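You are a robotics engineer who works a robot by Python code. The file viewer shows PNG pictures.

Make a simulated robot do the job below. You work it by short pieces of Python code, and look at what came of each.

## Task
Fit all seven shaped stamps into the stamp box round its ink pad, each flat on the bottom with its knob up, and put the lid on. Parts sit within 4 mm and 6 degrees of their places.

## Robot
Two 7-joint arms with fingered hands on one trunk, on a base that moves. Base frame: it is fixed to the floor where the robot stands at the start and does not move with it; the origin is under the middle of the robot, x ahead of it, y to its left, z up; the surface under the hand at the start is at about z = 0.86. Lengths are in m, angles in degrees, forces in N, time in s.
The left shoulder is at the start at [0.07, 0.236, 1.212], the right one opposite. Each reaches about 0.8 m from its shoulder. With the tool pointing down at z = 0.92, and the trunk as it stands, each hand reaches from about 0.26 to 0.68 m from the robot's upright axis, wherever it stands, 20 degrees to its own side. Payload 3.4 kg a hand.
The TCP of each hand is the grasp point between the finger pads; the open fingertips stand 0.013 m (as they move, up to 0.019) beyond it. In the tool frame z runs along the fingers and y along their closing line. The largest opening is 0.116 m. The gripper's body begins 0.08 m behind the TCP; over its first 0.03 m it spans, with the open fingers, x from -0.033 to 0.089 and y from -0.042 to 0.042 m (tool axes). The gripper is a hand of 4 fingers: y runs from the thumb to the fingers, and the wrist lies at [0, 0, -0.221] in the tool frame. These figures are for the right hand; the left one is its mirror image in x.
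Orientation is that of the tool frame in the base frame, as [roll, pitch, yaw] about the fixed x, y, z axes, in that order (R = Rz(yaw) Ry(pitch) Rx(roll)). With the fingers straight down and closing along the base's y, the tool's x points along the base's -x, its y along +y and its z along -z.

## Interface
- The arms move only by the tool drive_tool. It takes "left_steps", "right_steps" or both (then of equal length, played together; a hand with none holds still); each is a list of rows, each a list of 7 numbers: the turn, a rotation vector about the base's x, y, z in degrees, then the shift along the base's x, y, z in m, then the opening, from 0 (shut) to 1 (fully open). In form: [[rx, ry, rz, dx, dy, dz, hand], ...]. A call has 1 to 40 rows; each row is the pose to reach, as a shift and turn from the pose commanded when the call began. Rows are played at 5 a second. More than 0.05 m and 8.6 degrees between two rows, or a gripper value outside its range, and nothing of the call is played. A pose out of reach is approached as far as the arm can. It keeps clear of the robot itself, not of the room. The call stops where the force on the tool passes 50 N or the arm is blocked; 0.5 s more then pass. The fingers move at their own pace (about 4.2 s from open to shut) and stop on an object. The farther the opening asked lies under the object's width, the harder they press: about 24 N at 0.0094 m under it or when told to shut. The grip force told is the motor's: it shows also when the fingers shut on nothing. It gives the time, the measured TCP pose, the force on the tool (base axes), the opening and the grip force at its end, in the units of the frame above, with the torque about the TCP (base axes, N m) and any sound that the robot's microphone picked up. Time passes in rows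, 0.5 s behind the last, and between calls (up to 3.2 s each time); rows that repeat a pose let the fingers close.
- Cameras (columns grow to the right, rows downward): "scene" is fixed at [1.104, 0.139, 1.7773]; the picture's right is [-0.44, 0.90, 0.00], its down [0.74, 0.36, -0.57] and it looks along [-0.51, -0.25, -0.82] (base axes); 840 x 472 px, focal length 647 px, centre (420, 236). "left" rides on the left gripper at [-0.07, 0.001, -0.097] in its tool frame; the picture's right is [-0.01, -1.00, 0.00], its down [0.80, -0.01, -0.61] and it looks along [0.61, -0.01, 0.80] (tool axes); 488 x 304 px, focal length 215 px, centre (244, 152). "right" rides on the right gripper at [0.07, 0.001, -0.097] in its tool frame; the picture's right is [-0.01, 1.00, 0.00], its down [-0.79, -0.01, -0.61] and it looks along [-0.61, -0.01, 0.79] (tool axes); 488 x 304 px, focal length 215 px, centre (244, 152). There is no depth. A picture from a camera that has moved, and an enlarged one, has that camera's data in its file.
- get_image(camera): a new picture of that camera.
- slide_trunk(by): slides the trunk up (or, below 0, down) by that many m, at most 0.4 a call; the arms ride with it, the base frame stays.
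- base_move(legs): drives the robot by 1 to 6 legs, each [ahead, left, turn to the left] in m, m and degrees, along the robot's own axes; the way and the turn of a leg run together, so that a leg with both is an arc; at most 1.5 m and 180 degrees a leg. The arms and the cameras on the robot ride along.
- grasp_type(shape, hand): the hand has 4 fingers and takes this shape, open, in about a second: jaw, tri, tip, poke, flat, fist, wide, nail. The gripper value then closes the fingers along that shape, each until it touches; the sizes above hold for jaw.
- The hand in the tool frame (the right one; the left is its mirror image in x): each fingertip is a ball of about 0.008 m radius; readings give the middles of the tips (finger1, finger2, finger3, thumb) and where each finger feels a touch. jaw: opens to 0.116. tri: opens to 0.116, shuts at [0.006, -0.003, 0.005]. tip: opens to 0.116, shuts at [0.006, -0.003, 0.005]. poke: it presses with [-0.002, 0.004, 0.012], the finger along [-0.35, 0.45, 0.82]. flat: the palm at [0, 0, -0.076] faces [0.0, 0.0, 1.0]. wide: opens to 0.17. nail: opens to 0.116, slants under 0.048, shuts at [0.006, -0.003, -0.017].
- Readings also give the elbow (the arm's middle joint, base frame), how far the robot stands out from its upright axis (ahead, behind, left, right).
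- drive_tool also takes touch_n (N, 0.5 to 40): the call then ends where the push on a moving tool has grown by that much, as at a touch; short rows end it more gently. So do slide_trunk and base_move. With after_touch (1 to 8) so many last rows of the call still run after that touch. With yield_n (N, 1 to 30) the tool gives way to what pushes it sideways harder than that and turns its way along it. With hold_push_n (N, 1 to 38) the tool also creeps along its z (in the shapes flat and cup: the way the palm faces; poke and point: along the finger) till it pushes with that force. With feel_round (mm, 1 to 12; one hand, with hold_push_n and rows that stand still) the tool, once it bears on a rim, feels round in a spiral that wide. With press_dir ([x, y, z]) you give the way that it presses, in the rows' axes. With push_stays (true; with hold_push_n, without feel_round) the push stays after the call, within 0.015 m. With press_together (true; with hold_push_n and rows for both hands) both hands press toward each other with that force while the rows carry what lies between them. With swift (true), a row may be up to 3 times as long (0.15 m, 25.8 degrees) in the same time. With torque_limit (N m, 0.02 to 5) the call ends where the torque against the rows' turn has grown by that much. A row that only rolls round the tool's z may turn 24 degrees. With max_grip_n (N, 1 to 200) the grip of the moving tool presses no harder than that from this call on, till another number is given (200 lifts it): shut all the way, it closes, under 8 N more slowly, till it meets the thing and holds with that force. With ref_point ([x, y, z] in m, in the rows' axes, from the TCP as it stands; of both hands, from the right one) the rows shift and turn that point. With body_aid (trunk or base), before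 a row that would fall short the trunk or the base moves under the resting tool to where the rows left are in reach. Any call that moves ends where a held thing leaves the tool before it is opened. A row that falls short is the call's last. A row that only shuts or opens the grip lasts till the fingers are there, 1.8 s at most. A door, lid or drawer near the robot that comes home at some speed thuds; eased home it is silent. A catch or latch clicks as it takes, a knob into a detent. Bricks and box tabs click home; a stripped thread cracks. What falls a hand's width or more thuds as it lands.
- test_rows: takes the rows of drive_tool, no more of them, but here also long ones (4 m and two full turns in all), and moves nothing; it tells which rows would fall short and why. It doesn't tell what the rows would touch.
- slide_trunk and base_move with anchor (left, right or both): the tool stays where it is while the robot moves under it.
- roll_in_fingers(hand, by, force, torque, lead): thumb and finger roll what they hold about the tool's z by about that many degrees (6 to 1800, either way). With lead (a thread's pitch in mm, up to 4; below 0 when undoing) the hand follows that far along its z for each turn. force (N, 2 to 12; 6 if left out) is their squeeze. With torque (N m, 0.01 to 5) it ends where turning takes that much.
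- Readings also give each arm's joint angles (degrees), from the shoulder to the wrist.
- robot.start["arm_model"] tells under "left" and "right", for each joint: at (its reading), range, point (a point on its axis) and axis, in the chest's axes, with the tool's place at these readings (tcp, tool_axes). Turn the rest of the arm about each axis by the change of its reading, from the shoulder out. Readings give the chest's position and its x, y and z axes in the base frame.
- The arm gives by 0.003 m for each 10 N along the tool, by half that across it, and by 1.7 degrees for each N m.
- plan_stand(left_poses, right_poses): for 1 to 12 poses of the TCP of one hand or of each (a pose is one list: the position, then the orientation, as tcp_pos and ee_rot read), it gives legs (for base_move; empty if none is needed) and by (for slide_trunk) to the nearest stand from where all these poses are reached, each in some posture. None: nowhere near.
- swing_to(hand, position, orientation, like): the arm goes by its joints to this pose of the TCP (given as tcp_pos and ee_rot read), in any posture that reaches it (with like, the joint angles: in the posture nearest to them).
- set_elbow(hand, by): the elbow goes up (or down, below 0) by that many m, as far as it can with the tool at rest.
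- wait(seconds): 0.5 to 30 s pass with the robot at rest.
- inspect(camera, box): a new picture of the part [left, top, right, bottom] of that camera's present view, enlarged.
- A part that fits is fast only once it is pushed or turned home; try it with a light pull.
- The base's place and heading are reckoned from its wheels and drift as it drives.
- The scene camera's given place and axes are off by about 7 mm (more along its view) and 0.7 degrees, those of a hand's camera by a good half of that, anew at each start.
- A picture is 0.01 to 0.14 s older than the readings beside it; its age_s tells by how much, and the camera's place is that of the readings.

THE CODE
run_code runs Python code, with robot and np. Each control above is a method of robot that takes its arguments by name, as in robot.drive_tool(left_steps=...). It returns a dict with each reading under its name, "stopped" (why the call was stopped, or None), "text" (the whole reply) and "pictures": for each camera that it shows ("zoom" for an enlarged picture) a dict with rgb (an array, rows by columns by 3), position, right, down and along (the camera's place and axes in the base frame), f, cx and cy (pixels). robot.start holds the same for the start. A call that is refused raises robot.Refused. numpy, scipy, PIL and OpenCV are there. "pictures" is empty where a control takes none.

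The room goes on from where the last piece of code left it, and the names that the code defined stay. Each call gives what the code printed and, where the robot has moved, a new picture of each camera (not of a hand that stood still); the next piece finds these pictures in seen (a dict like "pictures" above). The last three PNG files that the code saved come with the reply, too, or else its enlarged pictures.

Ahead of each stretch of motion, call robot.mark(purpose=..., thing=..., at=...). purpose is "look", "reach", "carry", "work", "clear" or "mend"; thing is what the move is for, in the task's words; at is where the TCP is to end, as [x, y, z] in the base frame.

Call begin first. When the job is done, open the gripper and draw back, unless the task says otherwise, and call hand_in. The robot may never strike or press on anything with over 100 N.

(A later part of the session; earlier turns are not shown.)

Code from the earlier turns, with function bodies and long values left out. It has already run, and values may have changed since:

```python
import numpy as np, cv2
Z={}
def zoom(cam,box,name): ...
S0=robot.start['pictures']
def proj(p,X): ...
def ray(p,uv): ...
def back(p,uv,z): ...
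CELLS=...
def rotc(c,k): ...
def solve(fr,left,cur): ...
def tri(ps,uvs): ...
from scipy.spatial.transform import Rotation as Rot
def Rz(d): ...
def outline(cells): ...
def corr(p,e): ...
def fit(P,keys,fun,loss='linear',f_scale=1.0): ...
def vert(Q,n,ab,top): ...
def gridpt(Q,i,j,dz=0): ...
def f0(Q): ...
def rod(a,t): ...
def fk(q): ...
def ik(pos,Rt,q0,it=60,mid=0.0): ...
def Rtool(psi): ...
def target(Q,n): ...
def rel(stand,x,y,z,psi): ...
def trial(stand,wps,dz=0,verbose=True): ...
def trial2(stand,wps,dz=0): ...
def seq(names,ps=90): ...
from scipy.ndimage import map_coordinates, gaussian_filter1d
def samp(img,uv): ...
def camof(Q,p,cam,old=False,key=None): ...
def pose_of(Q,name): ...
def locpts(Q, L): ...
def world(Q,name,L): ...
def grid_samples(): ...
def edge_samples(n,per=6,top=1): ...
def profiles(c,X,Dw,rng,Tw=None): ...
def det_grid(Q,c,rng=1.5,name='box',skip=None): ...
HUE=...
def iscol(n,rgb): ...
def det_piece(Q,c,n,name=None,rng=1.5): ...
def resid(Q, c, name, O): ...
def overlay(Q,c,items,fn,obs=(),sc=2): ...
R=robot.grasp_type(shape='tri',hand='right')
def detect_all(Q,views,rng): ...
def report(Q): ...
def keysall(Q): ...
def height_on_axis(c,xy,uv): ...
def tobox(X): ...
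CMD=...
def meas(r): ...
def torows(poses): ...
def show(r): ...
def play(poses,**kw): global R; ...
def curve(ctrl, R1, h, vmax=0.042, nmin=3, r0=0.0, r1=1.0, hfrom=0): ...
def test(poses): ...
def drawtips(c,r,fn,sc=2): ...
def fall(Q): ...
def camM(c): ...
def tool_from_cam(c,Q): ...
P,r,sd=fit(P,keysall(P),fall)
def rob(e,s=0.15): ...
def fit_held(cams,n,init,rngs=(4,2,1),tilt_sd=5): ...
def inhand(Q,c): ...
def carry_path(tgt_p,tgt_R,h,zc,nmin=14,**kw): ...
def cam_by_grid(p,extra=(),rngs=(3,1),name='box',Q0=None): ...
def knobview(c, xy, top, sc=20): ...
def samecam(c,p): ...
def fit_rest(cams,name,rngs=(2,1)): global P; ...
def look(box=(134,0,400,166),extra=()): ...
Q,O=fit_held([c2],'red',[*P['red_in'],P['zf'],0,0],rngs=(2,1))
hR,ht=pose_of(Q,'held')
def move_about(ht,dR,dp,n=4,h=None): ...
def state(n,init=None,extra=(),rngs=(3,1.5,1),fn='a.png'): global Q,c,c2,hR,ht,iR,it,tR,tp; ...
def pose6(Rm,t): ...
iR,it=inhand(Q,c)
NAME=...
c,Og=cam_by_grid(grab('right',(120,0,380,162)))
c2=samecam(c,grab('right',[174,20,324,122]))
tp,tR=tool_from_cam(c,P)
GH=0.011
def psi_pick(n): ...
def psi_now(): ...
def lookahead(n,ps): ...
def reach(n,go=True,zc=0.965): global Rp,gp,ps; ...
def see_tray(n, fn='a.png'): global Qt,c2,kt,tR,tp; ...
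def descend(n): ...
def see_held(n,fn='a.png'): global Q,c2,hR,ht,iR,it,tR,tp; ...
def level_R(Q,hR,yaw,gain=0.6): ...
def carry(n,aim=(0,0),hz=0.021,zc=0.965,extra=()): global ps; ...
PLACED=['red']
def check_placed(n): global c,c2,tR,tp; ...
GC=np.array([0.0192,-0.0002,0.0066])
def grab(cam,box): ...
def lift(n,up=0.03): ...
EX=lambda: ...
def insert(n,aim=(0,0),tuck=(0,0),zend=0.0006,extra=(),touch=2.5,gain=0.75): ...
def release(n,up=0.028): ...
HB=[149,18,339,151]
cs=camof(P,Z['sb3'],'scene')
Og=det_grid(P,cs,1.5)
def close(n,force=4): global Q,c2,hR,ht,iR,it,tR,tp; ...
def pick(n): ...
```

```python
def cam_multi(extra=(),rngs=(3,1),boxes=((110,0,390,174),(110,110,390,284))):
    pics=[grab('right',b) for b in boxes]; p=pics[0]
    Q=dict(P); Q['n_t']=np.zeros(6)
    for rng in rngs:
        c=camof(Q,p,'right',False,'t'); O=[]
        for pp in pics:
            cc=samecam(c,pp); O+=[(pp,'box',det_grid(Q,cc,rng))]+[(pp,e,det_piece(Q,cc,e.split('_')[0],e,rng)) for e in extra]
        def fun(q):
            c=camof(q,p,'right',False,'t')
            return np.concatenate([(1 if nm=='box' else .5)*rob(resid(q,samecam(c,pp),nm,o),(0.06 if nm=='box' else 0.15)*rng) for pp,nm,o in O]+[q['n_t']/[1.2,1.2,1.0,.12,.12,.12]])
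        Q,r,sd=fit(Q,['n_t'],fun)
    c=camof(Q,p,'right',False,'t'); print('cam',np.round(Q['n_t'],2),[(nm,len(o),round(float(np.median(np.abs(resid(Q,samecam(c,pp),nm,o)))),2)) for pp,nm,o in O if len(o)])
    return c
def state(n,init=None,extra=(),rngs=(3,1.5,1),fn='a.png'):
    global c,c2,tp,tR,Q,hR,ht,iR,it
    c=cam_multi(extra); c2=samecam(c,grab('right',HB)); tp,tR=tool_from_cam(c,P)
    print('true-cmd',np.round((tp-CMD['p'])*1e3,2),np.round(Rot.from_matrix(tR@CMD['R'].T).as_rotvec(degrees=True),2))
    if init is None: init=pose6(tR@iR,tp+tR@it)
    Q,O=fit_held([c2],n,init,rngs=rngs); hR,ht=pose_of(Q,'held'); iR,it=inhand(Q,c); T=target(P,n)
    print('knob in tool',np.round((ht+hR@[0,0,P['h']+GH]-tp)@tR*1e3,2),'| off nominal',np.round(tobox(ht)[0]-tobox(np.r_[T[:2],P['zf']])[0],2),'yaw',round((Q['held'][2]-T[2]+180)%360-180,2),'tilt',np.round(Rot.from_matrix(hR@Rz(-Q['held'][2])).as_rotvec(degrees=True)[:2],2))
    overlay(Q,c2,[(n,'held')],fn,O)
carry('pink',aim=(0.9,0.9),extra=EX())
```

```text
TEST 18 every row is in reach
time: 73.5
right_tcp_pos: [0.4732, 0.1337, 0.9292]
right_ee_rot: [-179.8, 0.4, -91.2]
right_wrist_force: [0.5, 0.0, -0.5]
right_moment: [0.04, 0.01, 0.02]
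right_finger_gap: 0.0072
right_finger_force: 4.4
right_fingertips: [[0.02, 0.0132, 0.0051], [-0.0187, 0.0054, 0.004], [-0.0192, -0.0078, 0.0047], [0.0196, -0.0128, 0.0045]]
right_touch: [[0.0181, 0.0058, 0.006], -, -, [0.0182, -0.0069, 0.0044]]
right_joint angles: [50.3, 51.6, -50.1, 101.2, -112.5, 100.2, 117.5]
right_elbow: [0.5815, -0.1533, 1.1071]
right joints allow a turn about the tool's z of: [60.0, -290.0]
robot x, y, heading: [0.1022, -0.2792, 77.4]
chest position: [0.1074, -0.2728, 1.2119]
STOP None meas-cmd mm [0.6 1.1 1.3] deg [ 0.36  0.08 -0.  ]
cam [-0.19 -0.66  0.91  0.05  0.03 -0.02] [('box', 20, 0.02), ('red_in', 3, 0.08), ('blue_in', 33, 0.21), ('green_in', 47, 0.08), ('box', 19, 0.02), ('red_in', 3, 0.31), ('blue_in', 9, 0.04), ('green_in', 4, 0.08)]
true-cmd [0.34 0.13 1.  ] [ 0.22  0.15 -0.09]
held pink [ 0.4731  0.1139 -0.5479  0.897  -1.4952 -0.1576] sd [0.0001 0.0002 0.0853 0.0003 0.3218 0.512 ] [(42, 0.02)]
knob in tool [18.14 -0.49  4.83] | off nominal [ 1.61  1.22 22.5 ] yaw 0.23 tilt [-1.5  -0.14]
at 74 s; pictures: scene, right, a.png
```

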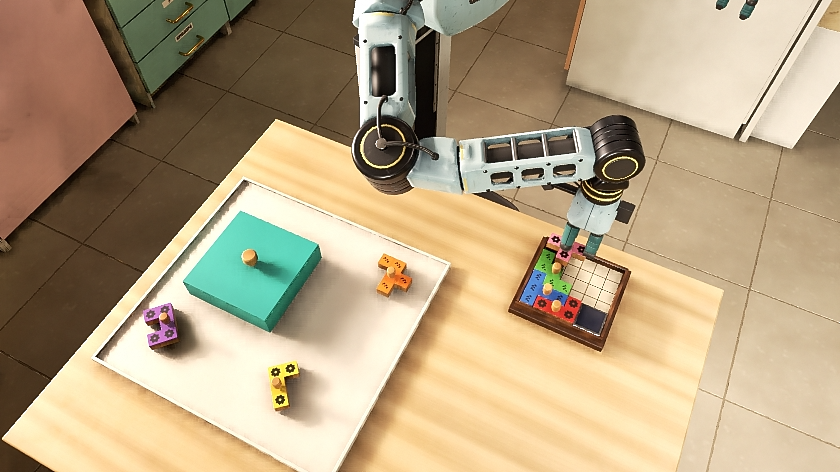

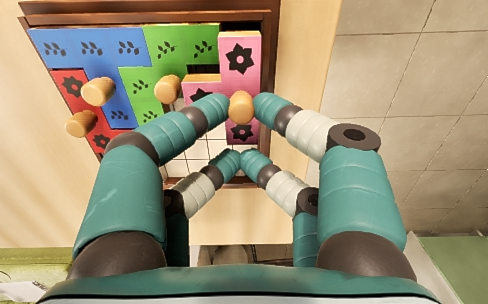

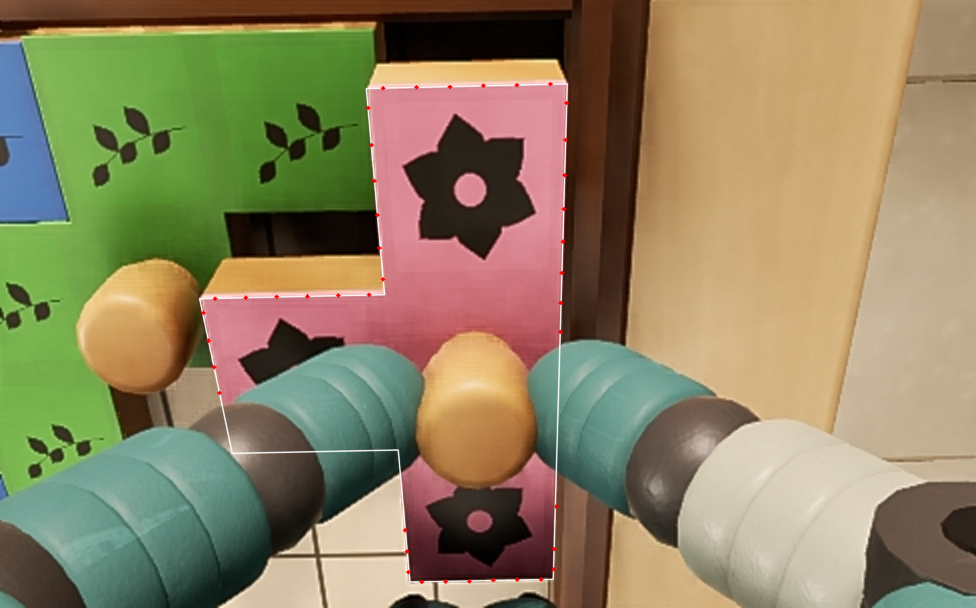

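```python
insert('pink',aim=(0.9,0.9),tuck=(-0.5,-0.6),extra=EX(),gain=0.6)
```

```text
time: 75.3
right_tcp_pos: [0.4703, 0.1294, 0.9103]
right_ee_rot: [-179.9, 1.3, -91.1]
right_wrist_force: [0.1, 0.8, 0.9]
right_moment: [-0.01, 0.01, 0.04]
right_finger_gap: 0.0072
right_finger_force: 4.2
right_fingertips: [[0.0196, 0.0131, 0.0036], [-0.0187, 0.0054, 0.004], [-0.0192, -0.0078, 0.0047], [0.0196, -0.0128, 0.0045]]
right_touch: [[0.0179, 0.0061, 0.0047], -, -, [0.018, -0.0077, 0.0038]]
right_joint angles: [47.6, 52.4, -50.8, 102.2, -114.2, 96.7, 117.9]
right_elbow: [0.5824, -0.1591, 1.1016]
right joints allow a turn about the tool's z of: [60.0, -290.0]
robot x, y, heading: [0.1022, -0.2791, 77.4]
chest position: [0.1075, -0.2727, 1.2119]
STOP None meas-cmd mm [-0.3 -0.9  4. ] deg [0.36 0.08 0.33]
cam [-1.32  1.15 -1.04  0.03  0.09  0.07] [('box', 17, 0.02), ('blue_in', 14, 0.27), ('green_in', 42, 0.08), ('box', 26, 0.02), ('blue_in', 3, 0.39), ('green_in', 3, 0.05)]
true-cmd [ 0.01 -1.05  2.62] [0.25 0.1  0.15]
held pink [ 0.4706  0.1113 -0.6498  0.8771  0.8048  0.6965] sd [0.0002 0.0002 0.0885 0.0003 0.3871 0.6284] [(42, 0.05)]
knob in tool [18.48 -0.72  4.45] | off nominal [-0.85 -1.45  2.58] yaw 0.13 tilt [0.81 0.69]
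at 75 s; pictures: scene, right, a.png
```

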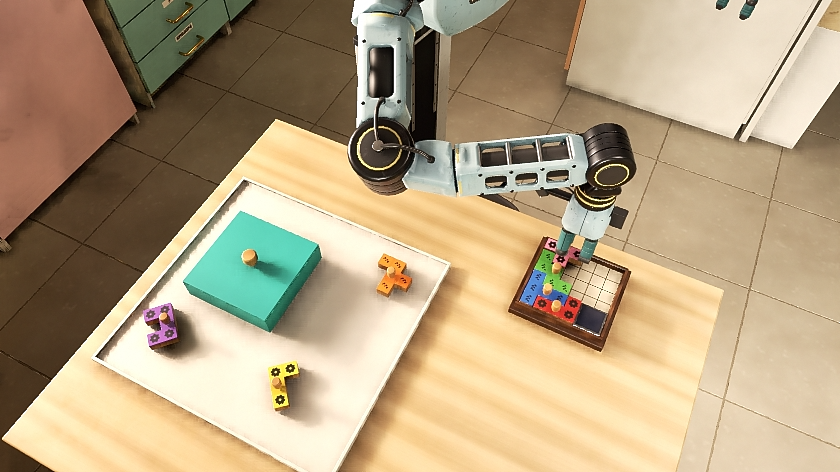

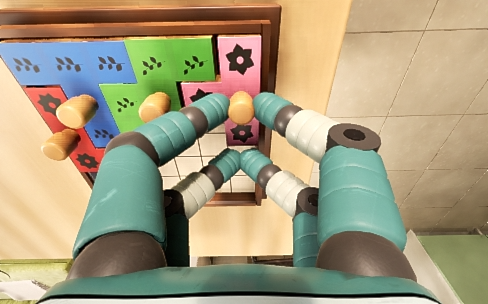

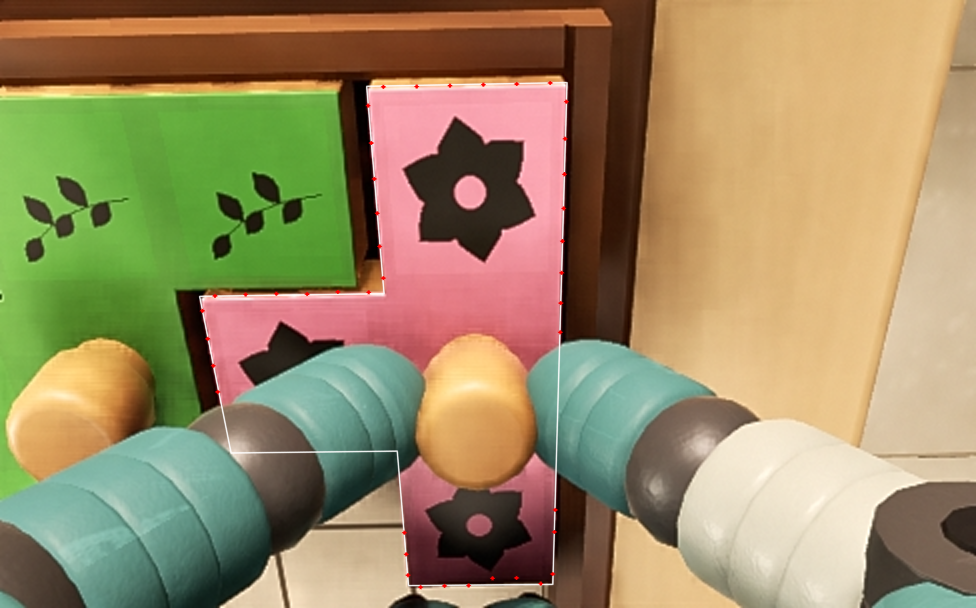

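```python
def check_placed(n):
    global c,c2,tp,tR
    P[n+'_in']=np.array(Q['held'][:3]); T=target(P,n); P[n+'_in'][2]=T[2]+(P[n+'_in'][2]-T[2]+180)%360-180
    c=cam_multi([m+'_in' for m in PLACED if m!=n]); c2=samecam(c,grab('right',[139,5,349,140]))
    if n not in PLACED: PLACED.append(n)
    O=fit_rest([c2],n+'_in'); overlay(P,c2,[(m,m+'_in') for m in PLACED],'b.png',O)
    Qh,_=fit_held([c2],n,[*P[n+'_in'],P['zf'],0,0],rngs=(1.5,1)); print('height',round((Qh['held'][3]-P['zf'])*1e3,2))
    tp,tR=tool_from_cam(c,P); print('true-cmd',(tp-CMD['p'])*1e3)
    return np.linalg.norm(P[n+'_in'][:2]-T[:2])<0.0022 and abs(P[n+'_in'][2]-T[2])<1.0 and abs(Qh['held'][3]-P['zf'])<0.001
release('pink')
if check_placed('pink'): reach('orange')
```

```text
time: 77.7
right_tcp_pos: [0.469, 0.13, 0.934]
right_ee_rot: [-179.9, 1.3, -91.1]
right_wrist_force: [0.4, -0.4, 0.4]
right_moment: [0.02, -0.03, -0.01]
right_finger_gap: 0.0253
right_finger_force: 0.0
right_fingertips: [[0.0194, 0.0205, 0.0049], [-0.0189, 0.0197, 0.0041], [-0.0192, -0.0207, 0.0055], [0.0178, -0.0208, 0.0047]]
right_joint angles: [49.8, 52.5, -49.5, 103.5, -112.3, 100.0, 118.8]
right_elbow: [0.5816, -0.1543, 1.111]
right joints allow a turn about the tool's z of: [60.0, -290.0]
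robot x, y, heading: [0.1022, -0.2792, 77.4]
chest position: [0.1074, -0.2728, 1.2119]
STOP None meas-cmd mm [-1.6 -0.3  2. ] deg [0.36 0.08 0.33]
cam [-0.64  0.16 -0.02  0.05  0.17  0.02] [('box', 37, 0.03), ('red_in', 1, 0.25), ('blue_in', 30, 0.31), ('green_in', 55, 0.12), ('box', 37, 0.03), ('red_in', 1, 0.02), ('blue_in', 6, 0.4), ('green_in', 3, 0.05)]
pink_in off nominal mm [-0.6  -0.87] deg 0.13 [(52, 0.11)]
held pink [ 0.4706  0.111  -0.6909  0.8762 -1.3127  0.9294] sd [0.0002 0.0002 0.0823 0.0003 0.3769 0.5668] [(51, 0.03)]
height 1.69
true-cmd [-1.6088 -1.2916  0.6807]
at 78 s; pictures: scene, right, b.png
```

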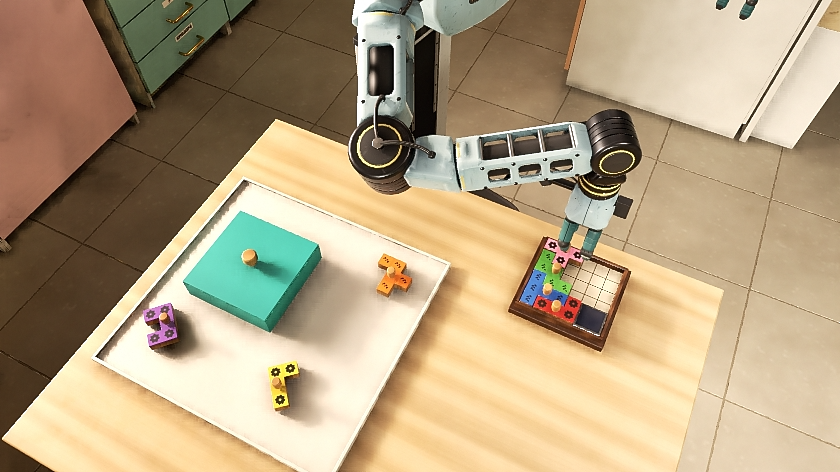

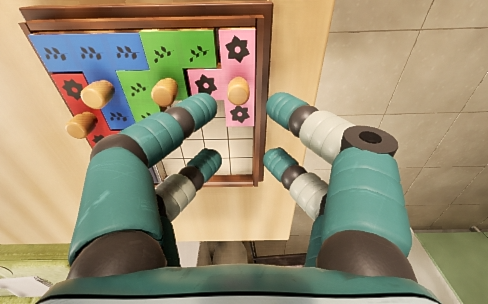

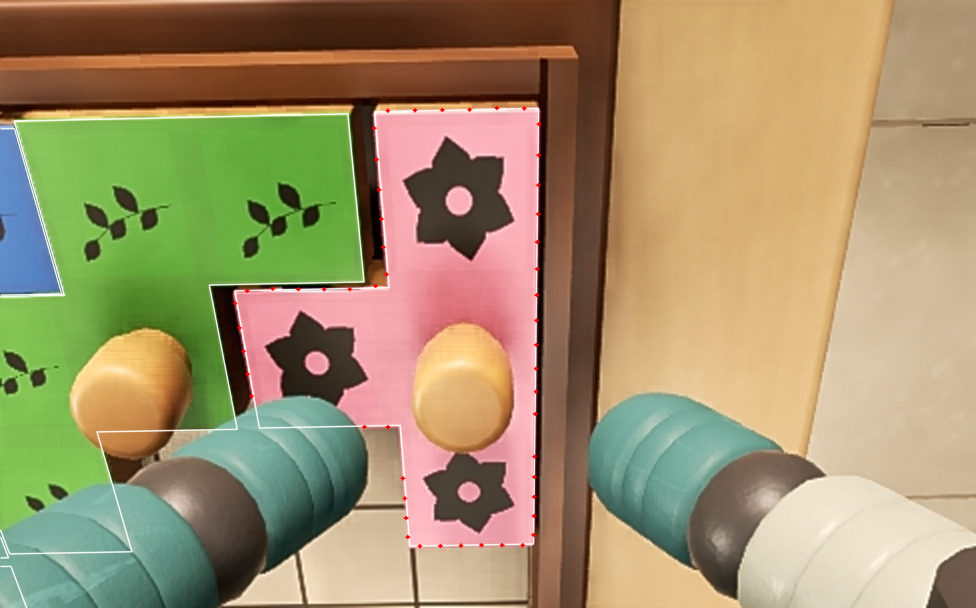

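```python
cs=camof(P,grab('scene',[520,228,620,290]),'scene')
Qh,O=fit_held([c2,cs],'pink',[*P['pink_in'],P['zf'],0,0],rngs=(1.5,1)); print((Qh['held'][3]-P['zf'])*1e3)
overlay(P,cs,[(m,m+'_in') for m in PLACED],'a.png',O[1:],sc=1)
def flower(c,X):
    uv=proj(c,X)[0]; ppm=c['f']/((X-c['position'])@c['along'])*1e-3; r=int(4.5*ppm)+1
    x0,y0=int(uv[0])-r,int(uv[1])-r; g=c['rgb'][y0:y0+2*r+1,x0:x0+2*r+1].max(2).astype(float)
    if g.shape!=(2*r+1,2*r+1): return None
    m=(g>(g.max()+g.min())/2).astype(np.uint8); n,lab,st,ce=cv2.connectedComponentsWithStats(m)
    ok=[i for i in range(1,n) if st[i,0]>0 and st[i,1]>0 and st[i,0]+st[i,2]<2*r+1 and st[i,1]+st[i,3]<2*r+1 and 5<st[i,4]/ppm**2<22]
    return ce[ok[0]]+[x0+.5,y0+.5] if len(ok)==1 else None
for ab in CELLS['pink']:
    if ab==(0,0): continue
    X=world(P,'pink_in',np.array([[*ab,0,0,1.]]))[0]; a,b=flower(c2,X),flower(cs,X)
    if a is not None and b is not None: Y,e=tri([c2,cs],[a,b]); print(ab,tobox(Y),np.round(e,1).ravel())
```

```text
held pink [ 0.4709  0.1119 -0.6283  0.8746 -0.0459  0.5163] sd [0.0001 0.0001 0.0771 0.0001 0.1508 0.2426] [(51, 0.13), (43, 0.06)]
0.07129032929564794
(0, -1) [[-55.4749 -55.6377  16.1913]] [-0. -0.  0. -0.]
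(0, 1) [[-55.513  -11.6185  16.1883]] [-0.  -0.1  0.1 -0. ]
(1, 0) [[-33.499  -33.5991  16.1605]] [ 0.  0. -0.  0.]
at 78 s; pictures: a.png
```

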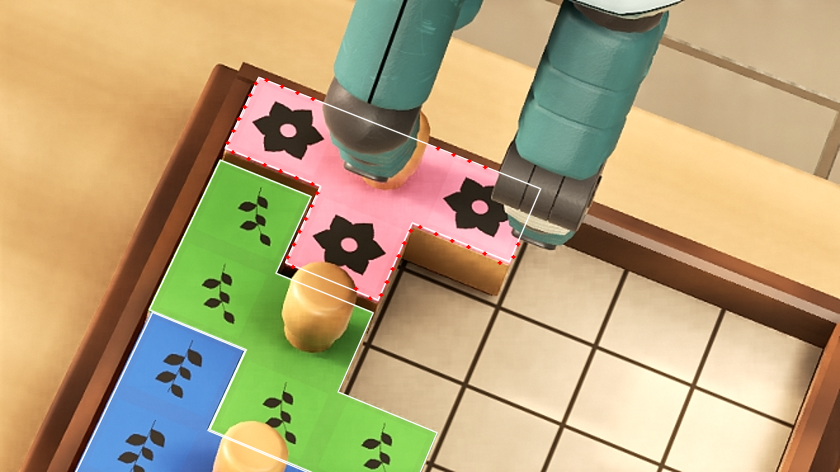

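```python
P['pink_in'][:2]=Qh['held'][:2]
FLOW=('red','yellow','pink','purple')
def fit_held(cams,n,init,rngs=(4,2,1),tilt_sd=5):
    Q=dict(P); Q['held']=np.array(init,float)
    for rng in rngs:
        O=[det_piece(Q,c,n,'held',rng) for c in cams]; F=[]
        if n in FLOW and rng<=1.5:
            for c in cams:
                for ab in CELLS[n]:
                    if ab==(0,0): continue
                    L=np.array([[*ab,0,0,1.01]]); X=world(Q,'held',L)[0]
                    try: u=flower(c,X)
                    except Exception: u=None
                    if u is not None: F.append((c,L,u,c['f']/((X-c['position'])@c['along'])*1e-3))
        Q,r,sd=fit(Q,['held','g'],lambda q:np.concatenate([rob(resid(q,c,'held',o),0.15*rng) for c,o in zip(cams,O)]+[2*rob((proj(c,world(q,'held',L))[0]-u)/m,0.1) for c,L,u,m in F]+[(q['held']-np.array(init))/[.005,.005,5,.003,tilt_sd,tilt_sd],[(q['g']-0.00042)/0.0001]]))
    print('held',n,np.round(Q['held'],4),'g',round(Q['g']*1e3,2),'sd',np.round(sd['held'],4),len(F),[(len(o),round(float(np.median(np.abs(resid(Q,c,'held',o)))),2)) for c,o in zip(cams,O) if len(o)])
    return Q,O
Qh,O=fit_held([c2],'pink',[*P['pink_in'],P['zf'],0,0],rngs=(1.5,1)); print((Qh['held'][3]-P['zf'])*1e3,tobox(Qh['held'][[0,1,3]]))
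P['g']=0.00042
HB=[139,10,349,155]
reach('orange')
```

```text
held pink [ 0.4709  0.1117 -0.7072  0.875  -0.7462  0.1626] g 0.38 sd [0.0001 0.0002 0.059  0.0004 0.3524 0.4589] 3 [(53, 0.04)]
0.45586706332922944 [[-55.5687 -34.0438   0.4559]]
TEST 17 every row is in reach
time: 80.5
right_tcp_pos: [0.6365, -0.107, 0.9197]
right_ee_rot: [179.8, 0.2, -90.5]
right_wrist_force: [-0.1, -0.3, 0.5]
right_moment: [0.0, -0.03, 0.01]
right_finger_gap: 0.025
right_finger_force: 0.1
right_fingertips: [[0.0194, 0.0205, 0.0049], [-0.0189, 0.0197, 0.0041], [-0.0192, -0.0207, 0.0055], [0.0178, -0.0208, 0.0047]]
right_joint angles: [35.1, 117.7, -64.0, 122.6, -82.7, 56.9, 86.5]
right_elbow: [0.586, -0.3651, 1.3054]
right joints allow a turn about the tool's z of: [120.0, -260.0]
robot x, y, heading: [0.1022, -0.2792, 77.4]
chest position: [0.1075, -0.2745, 1.2123]
STOP None meas-cmd mm [ 0.2  0.4 -0.6] deg [0.2  0.2  0.07]
held orange [ 0.6366 -0.1257 -0.6816  0.8645 -0.0416  0.0076] g 0.49 sd [0.     0.0001 0.0768 0.0002 0.0933 0.0987] 0 [(59, 0.06)]
model [ 0.6363 -0.1266 -0.5659] 0.8647111554098544 knob in tool [18.49 -0.94 29.22]
at 81 s; pictures: scene, right, a.png
```

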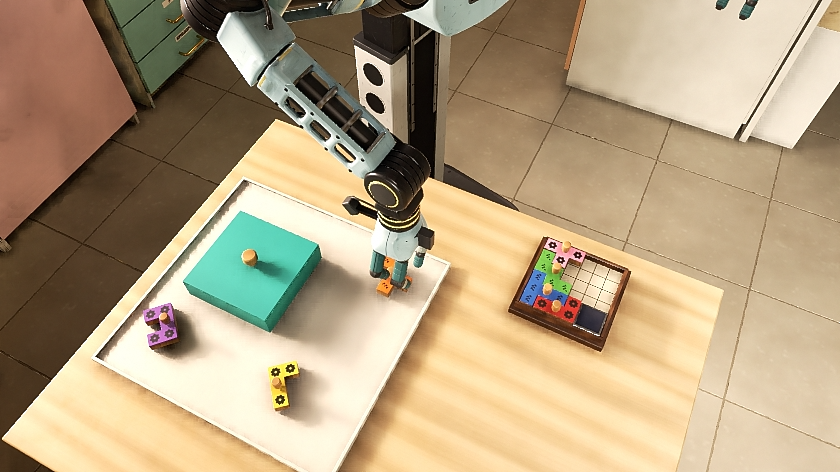

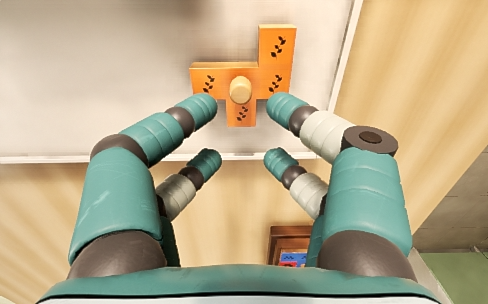

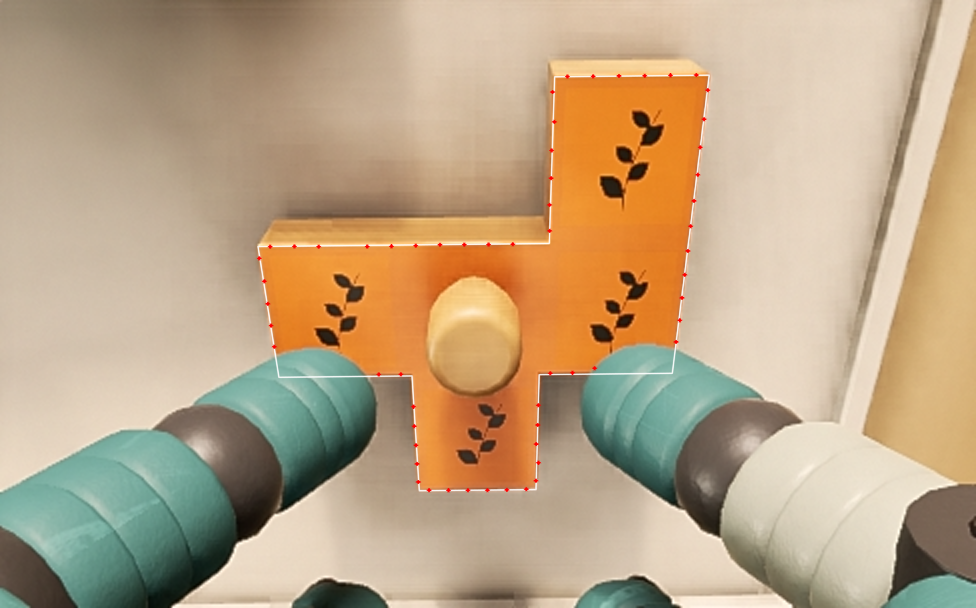

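```python
HB=[149,18,339,151]
pick('orange')
cs=camof(P,grab('scene',[505,232,637,345]),'scene'); Og=det_grid(P,cs,1.5); print(np.median(np.abs(resid(P,cs,'box',Og))))
for m in PLACED: fit_rest([cs],m+'_in')
```

```text
time: 81.9
right_tcp_pos: [0.6377, -0.1056, 0.8982]
right_ee_rot: [179.8, 0.2, -90.5]
right_wrist_force: [-1.0, 0.0, 0.8]
right_moment: [0.0, 0.01, -0.01]
right_finger_gap: 0.0206
right_finger_force: 0.0
right_fingertips: [[0.0186, 0.0191, 0.0041], [-0.0191, 0.0188, 0.0052], [-0.0188, -0.0187, 0.0042], [0.0176, -0.0193, 0.0044]]
right_joint angles: [33.2, 114.8, -65.4, 121.1, -85.6, 54.4, 87.9]
right_elbow: [0.595, -0.3539, 1.2941]
right joints allow a turn about the tool's z of: [80.0, -260.0]
robot x, y, heading: [0.1022, -0.2792, 77.4]
chest position: [0.1076, -0.2744, 1.2122]
STOP None meas-cmd mm [0.7 1.1 0.5] deg [0.2  0.2  0.07]
held orange [ 0.6377 -0.1264 -0.5582  0.8646 -0.0113  0.0007] g 0.43 sd [0.     0.0001 0.0713 0.0002 0.0933 0.0983] 0 [(50, 0.04)]
model [ 0.6363 -0.1266 -0.5659] 0.8647111554098544 knob in tool [19.78 -0.38  7.41]
time: 83.3
right_tcp_pos: [0.6373, -0.1075, 0.8991]
right_ee_rot: [179.8, 0.3, -90.5]
right_wrist_force: [-0.1, -0.1, -0.2]
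right_mean force: [0.12, -0.13, 0.22]
right_moment: [-0.02, -0.01, -0.01]
right_finger_gap: 0.0043
right_finger_force: 3.7
right_fingertips: [[0.0188, 0.0146, 0.005], [-0.0193, 0.007, 0.0045], [-0.0187, -0.006, 0.004], [0.0192, -0.0108, 0.0049]]
right_touch: [[0.0199, 0.0083, 0.0059], -, -, [0.0197, -0.0038, 0.0053]]
right_joint angles: [33.1, 114.9, -65.6, 121.0, -85.6, 54.1, 87.7]
right_elbow: [0.5971, -0.3581, 1.2933]
right joints allow a turn about the tool's z of: [80.0, -260.0]
robot x, y, heading: [0.1022, -0.2792, 77.4]
chest position: [0.1076, -0.2744, 1.2122]
STOP None meas-cmd mm [ 0.1 -0.2  2.2] deg [0.3  0.2  0.07]
held orange [ 0.6342 -0.1273 -1.889   0.8644 -0.098  -0.3058] g 0.41 sd [0.0001 0.0004 0.1648 0.0003 1.0748 0.6665] 0 [(39, 0.02)]
knob in tool [19.79  2.53  5.9 ]
time: 84.6
right_tcp_pos: [0.6397, -0.1077, 0.9284]
right_ee_rot: [179.9, 0.3, -90.5]
right_wrist_force: [1.3, 0.8, 0.5]
right_moment: [0.01, 0.03, -0.01]
right_finger_gap: 0.0048
right_finger_force: 3.8
right_fingertips: [[0.0188, 0.0146, 0.005], [-0.0193, 0.007, 0.0045], [-0.0187, -0.006, 0.004], [0.019, -0.0098, 0.0054]]
right_touch: [[0.0194, 0.0094, 0.0047], -, -, [0.0191, -0.0049, 0.005]]
right_joint angles: [35.1, 118.8, -63.1, 122.5, -81.3, 57.6, 85.4]
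right_elbow: [0.5869, -0.3675, 1.3098]
right joints allow a turn about the tool's z of: [90.0, -250.0]
robot x, y, heading: [0.1022, -0.2792, 77.4]
chest position: [0.1075, -0.2745, 1.2122]
STOP None meas-cmd mm [ 2.5 -0.4  1.5] deg [0.3  0.1  0.07]
held orange [ 0.6361 -0.1283 -1.4201  0.8958 -0.7565  0.084 ] g 0.44 sd [0.0001 0.0004 0.2056 0.0003 1.1106 0.7599] 0 [(40, 0.03)]
knob in tool [19.74  1.94  5.94] true-cmd [ 1.1 -1.   1.9]
0.034338082629831346
red_in off nominal mm [1.97 0.71] deg 0.09 [(55, 0.04)]
blue_in off nominal mm [ 1.09 -0.08] deg 0.08 [(63, 0.09)]
green_in off nominal mm [ 1.84 -0.74] deg 0.05 [(62, 0.08)]
pink_in off nominal mm [-0.42 -0.73] deg 0.03 [(52, 0.07)]
at 85 s; pictures: scene, right, a.png
```

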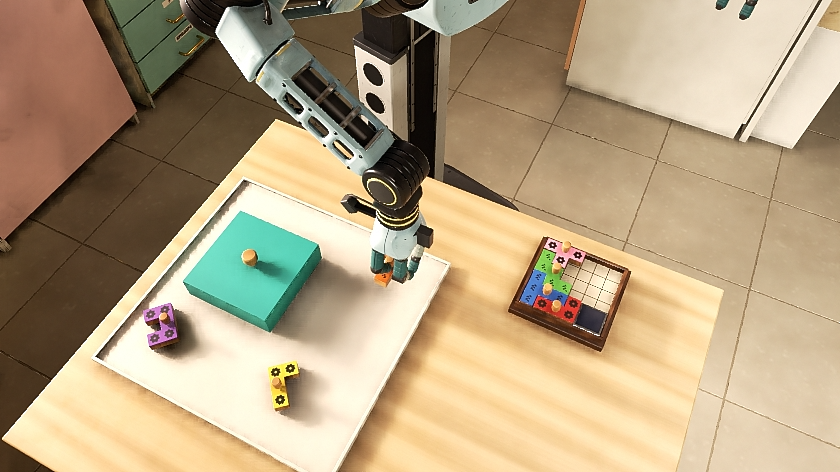

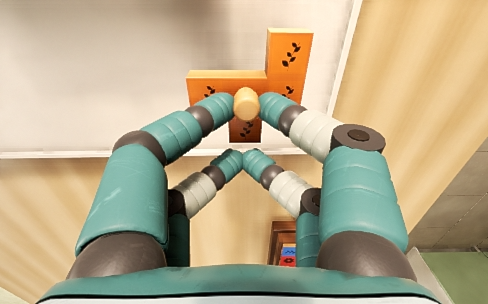

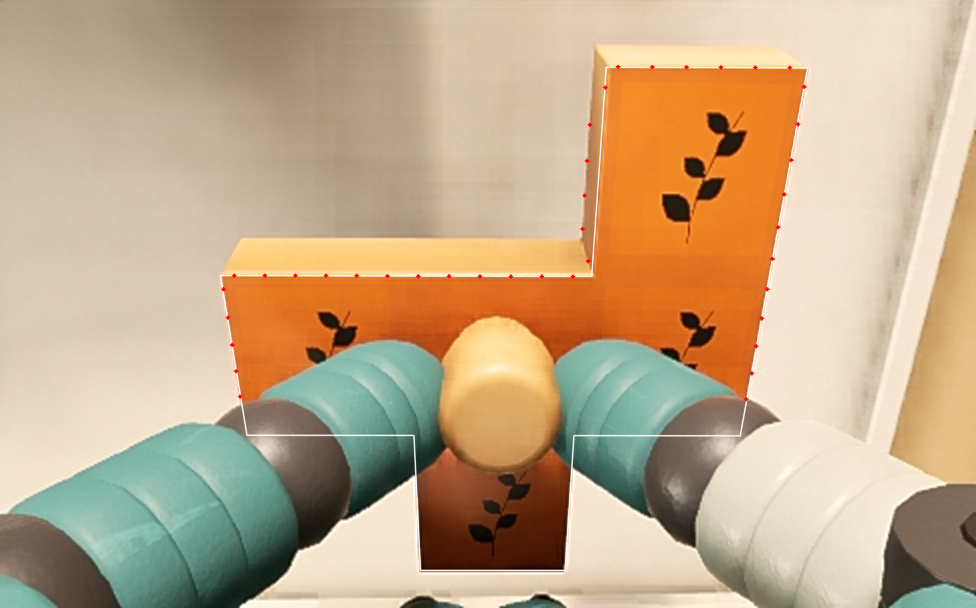

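```python
HUE['orange']=(26,20,.5)
def det_piece(Q,c,n,name=None,rng=1.5):
    name=name or n
    L,D=edge_samples(n); Rm,t=pose_of(Q,name); X=world(Q,name,L); Dw=D@Rm.T
    uv,nn,ppm,w,s,ok,pr=profiles(c,X,Dw,rng); out=[]
    d=c['position']-X; side=(d*Dw).sum(1)/d[:,2]*13.4
    for hz in np.linspace(0.002,0.02,8):
        Y=X+d*(hz/d[:,2])[:,None]; ok&=np.linalg.norm(Y[:,:2]-t[:2],axis=1)>0.009
    if n in('orange','yellow'): ok&=(side<0)|(side>2.2)
    for i in np.where(ok)[0]:
        g=np.linalg.norm(gaussian_filter1d(pr[i],3,axis=0,order=1),axis=1)*4
        cand=[k for k in range(14,len(s)-14) if g[k]>=g[k-1] and g[k]>g[k+1] and g[k]>7]
        best=None
        for k in cand:
            a,b=pr[i,k-12],pr[i,k+12]
            if not iscol(n,a)[0]: continue
            if n in('orange','yellow') and side[i]>0 and a.max()<130: continue
            hb=cv2.cvtColor((b[None,None]/255).astype(np.float32),cv2.COLOR_RGB2HSV)[0,0]
            if 160<hb[0]<195 and hb[1]>.2: continue
            if np.linalg.norm(a-b)>30 and (best is None or g[k]>best[0]*1.3): best=(g[k],k)
        if best is None: continue
        k=best[1]; s0=s[k]+.25*.5*(g[k-1]-g[k+1])/(g[k-1]-2*g[k]+g[k+1])
        out.append([*L[i],*(uv[i]+s0*nn[i]),*nn[i],ppm[i]])
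    return np.array(out).reshape(-1,10)
see_held('orange')
def flowers_scene(cs,n):
    for ab in CELLS[n]:
        if ab==(0,0): continue
        X=world(P,n+'_in',np.array([[*ab,0,0,1.]]))[0]; b=flower(cs,X)
        if b is not None: print(n,ab,tobox(back(cs,b,P['zf']+0.01618)))
flowers_scene(cs,'red'); flowers_scene(cs,'pink')
overlay(P,cs,[(m,m+'_in') for m in PLACED],'b.png',sc=1)
carry('orange',aim=(0.7,0.9),extra=EX())
```

```text
held orange [ 0.6361 -0.1282 -1.6705  0.8958 -0.3702 -0.4875] g 0.45 sd [0.0001 0.0002 0.2026 0.0003 0.2232 0.7367] 0 [(44, 0.03)]
knob in tool [19.79  2.12  5.89] true-cmd [ 1.1 -1.   1.9]
red (0, -1) [[ 56.0617 -32.1465  16.18  ]]
red (0, 1) [[56.0849 11.842  16.18  ]]
red (-1, 1) [[34.0233 11.7939 16.18  ]]
pink (0, -1) [[-55.5346 -55.6569  16.18  ]]
pink (0, 1) [[-55.5453 -11.6873  16.18  ]]
pink (1, 0) [[-33.4733 -33.6401  16.18  ]]
TEST 25 every row is in reach
time: 89.9
right_tcp_pos: [0.4753, 0.1603, 0.9308]
right_ee_rot: [179.5, 0.7, 0.3]
right_wrist_force: [-0.1, 0.6, -1.1]
right_moment: [0.01, 0.0, 0.0]
right_finger_gap: 0.0048
right_finger_force: 3.8
right_fingertips: [[0.0188, 0.0146, 0.005], [-0.0193, 0.007, 0.0045], [-0.0187, -0.006, 0.004], [0.019, -0.0098, 0.0054]]
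right_touch: [[0.0191, 0.0088, 0.0058], -, -, [0.0203, -0.0037, 0.0054]]
right_joint angles: [54.5, 46.5, -51.6, 92.2, -112.8, 101.1, 22.5]
right_elbow: [0.5669, -0.1283, 1.104]
right joints allow a turn about the tool's z of: [160.0, -190.0]
robot x, y, heading: [0.1022, -0.2792, 77.4]
chest position: [0.1063, -0.2741, 1.2098]
STOP None meas-cmd mm [-0.   0.8  2.3] deg [-0.21  0.47 -0.02]
cam [ 1.23 -0.04 -0.93 -0.03  0.14 -0.01] [('box', 30, 0.02), ('blue_in', 9, 0.29), ('green_in', 43, 0.06), ('pink_in', 25, 0.02), ('pink_in', 5, 0.06)]
true-cmd [-0.21  0.57  2.44] [-0.26  0.41 -0.19]
held orange [ 0.4949  0.1583 88.5434  0.8979  0.8299 -2.1546] g 0.43 sd [0.0002 0.0001 0.2285 0.0003 0.2504 0.8482] 0 [(44, 0.07)]
knob in tool [20.21  2.78  5.87] | off nominal [ 0.81  1.92 23.36] yaw -0.67 tilt [2.18 0.77]
at 90 s; pictures: scene, right, b.png, a.png
```

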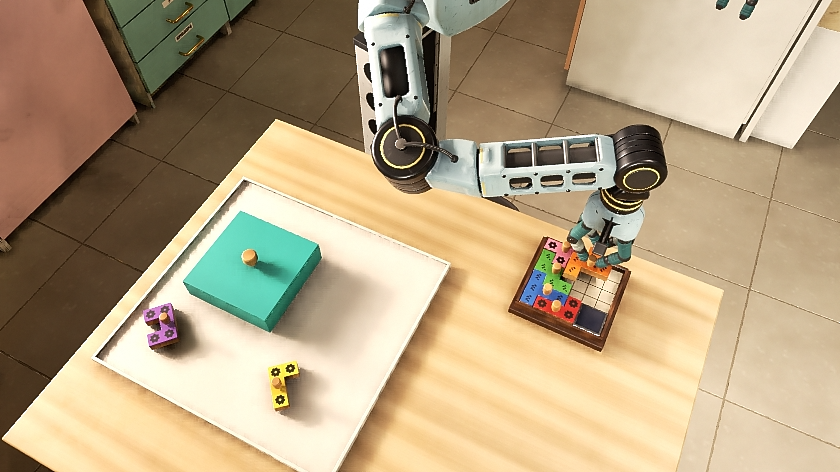

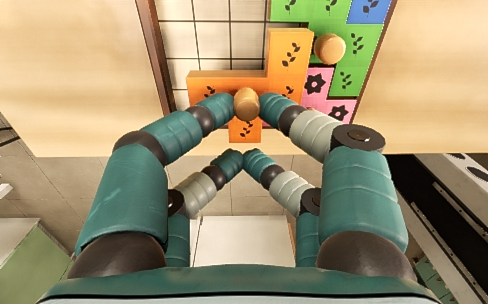

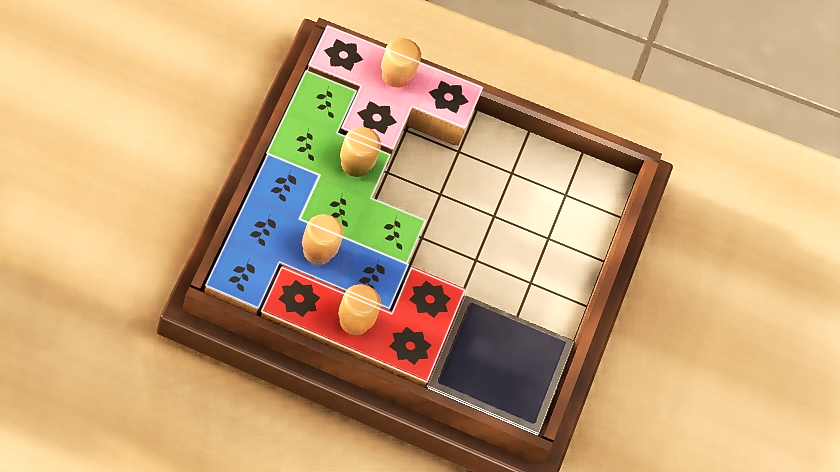

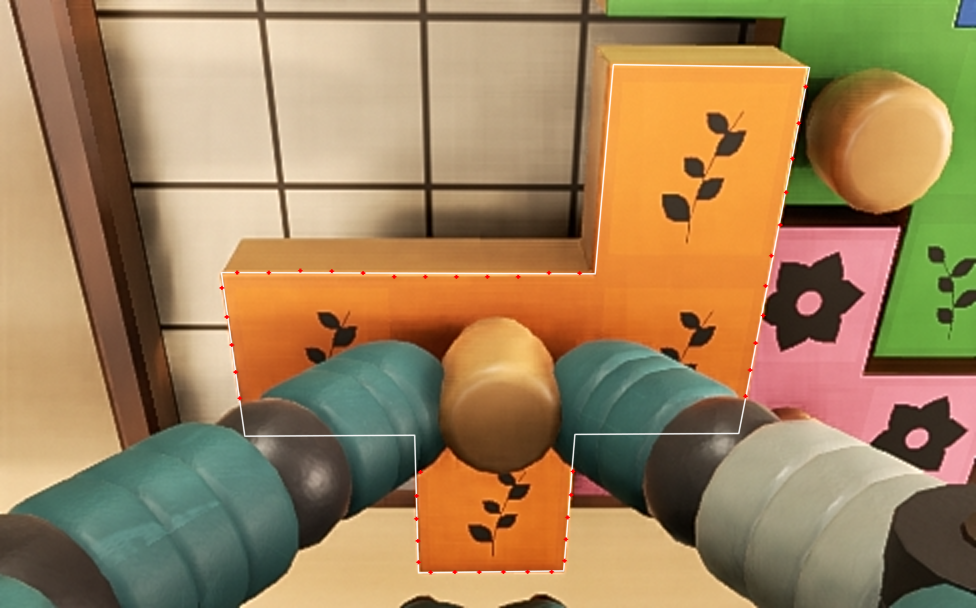

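```python
T=target(P,'red'); P['red_in']=np.r_[T[:2]+Rz(P['box'][2])[:2,:2]@[0.00105,0.00083],T[2]+0.02]
def both(n,init=None,tilt_sd=1.0):
    global Q,hR,ht,iR,it,cs
    u,v=proj(camof(P,S0['scene'],'scene'),ht+[0,0,0.016])[0]
    cs=camof(P,grab('scene',[u-62,v-35,u+62,v+35]),'scene')
    i0=Q['held'].copy(); i0[4:]=0
    Q,O=fit_held([c2,cs],n,i0 if init is None else init,rngs=(1.5,1,1),tilt_sd=tilt_sd); hR,ht=pose_of(Q,'held'); iR,it=inhand(Q,c); T=target(P,n)
    print('knob in tool',np.round((ht+hR@[0,0,P['h']+GH]-tp)@tR*1e3,2),'| off nominal',np.round(tobox(ht)[0]-tobox(np.r_[T[:2],P['zf']])[0],2),'yaw',round((Q['held'][2]-T[2]+180)%360-180,2),'tilt',np.round(Rot.from_matrix(hR@Rz(-Q['held'][2])).as_rotvec(degrees=True)[:2],2))
    overlay(Q,c2,[(n,'held')],'a.png',O[:1]); overlay(Q,cs,[(n,'held')],'b.png',O[1:],sc=1)
both('orange')
```

```text
held orange [ 0.4945  0.158  88.9545  0.8971  1.1679 -0.1029] g 0.33 sd [0.0001 0.0001 0.0955 0.0002 0.174  0.2285] 0 [(44, 0.13), (46, 0.08)]
knob in tool [20.02  2.11  6.61] | off nominal [ 0.43  1.61 22.59] yaw -0.26 tilt [0.12 1.17]
at 90 s; pictures: a.png, b.png
```

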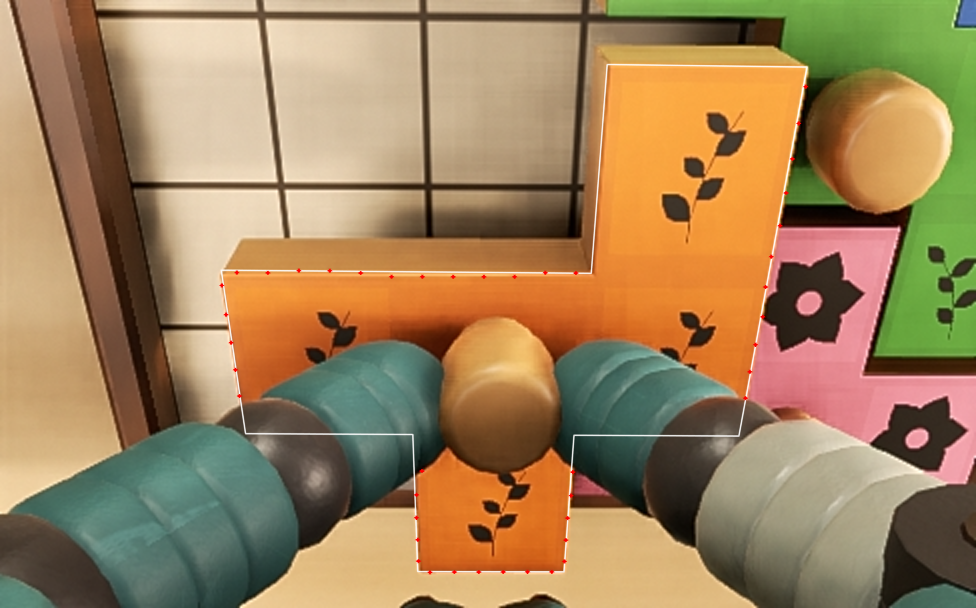

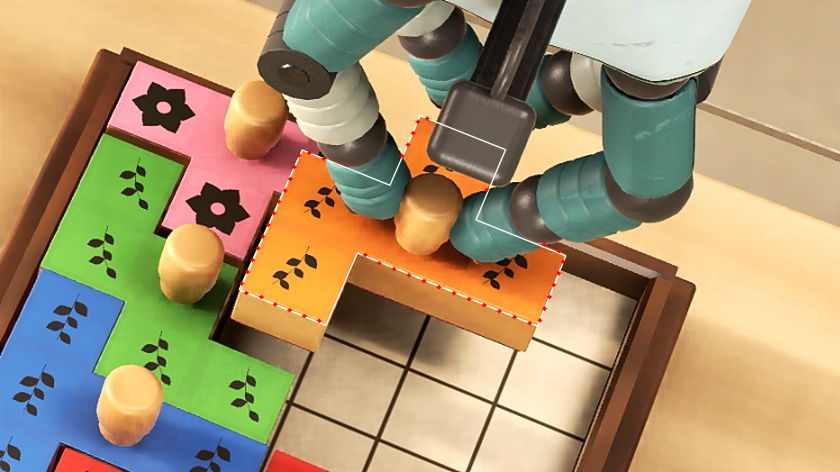

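```python
insert('orange',aim=(0.6,1.0),tuck=(-0.5,-0.7),extra=EX(),gain=0.6,zend=0.0002)
both('orange')
```

```text
time: 91.8
right_tcp_pos: [0.4737, 0.157, 0.9076]
right_ee_rot: [179.3, 0.2, 0.8]
right_wrist_force: [-0.7, 0.4, 0.0]
right_moment: [0.01, 0.01, 0.0]
right_finger_gap: 0.0048
right_finger_force: 3.9
right_fingertips: [[0.0188, 0.0146, 0.005], [-0.0193, 0.007, 0.0045], [-0.0187, -0.006, 0.004], [0.019, -0.0098, 0.0054]]
right_touch: [[0.02, 0.0082, 0.0054], -, -, [0.0193, -0.0045, 0.0047]]
right_joint angles: [52.6, 46.4, -53.0, 92.1, -114.5, 98.6, 22.3]
right_elbow: [0.5667, -0.1331, 1.0993]
right joints allow a turn about the tool's z of: [160.0, -190.0]
robot x, y, heading: [0.1022, -0.2792, 77.4]
chest position: [0.1063, -0.274, 1.2098]
STOP None meas-cmd mm [-0.3 -0.2  1.7] deg [-0.34  0.67  0.22]
cam [ 0.65  0.6   0.09 -0.02  0.06 -0.01] [('box', 27, 0.01), ('blue_in', 7, 0.32), ('green_in', 41, 0.11), ('pink_in', 36, 0.08), ('pink_in', 19, 0.09)]
true-cmd [-0.67  0.16  2.48] [-0.38  0.32  0.05]
held orange [ 0.4931  0.1553 89.5591  0.8766  2.4012 -0.3023] g 0.47 sd [0.0002 0.0002 0.2895 0.0004 0.2641 1.0763] 0 [(43, 0.09)]
knob in tool [20.87  2.34  4.88] | off nominal [-0.95 -1.13  2.05] yaw 0.34 tilt [0.32 2.4 ]
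held orange [ 0.4925  0.155  89.6694  0.8755  2.0389  1.3163] g 0.25 sd [0.0001 0.0001 0.1038 0.0002 0.203  0.2505] 0 [(42, 0.12), (48, 0.21)]
knob in tool [20.17  1.82  5.97] | off nominal [-1.48 -1.4   0.95] yaw 0.45 tilt [-1.3   2.05]
at 92 s; pictures: scene, right, a.png, b.png
```

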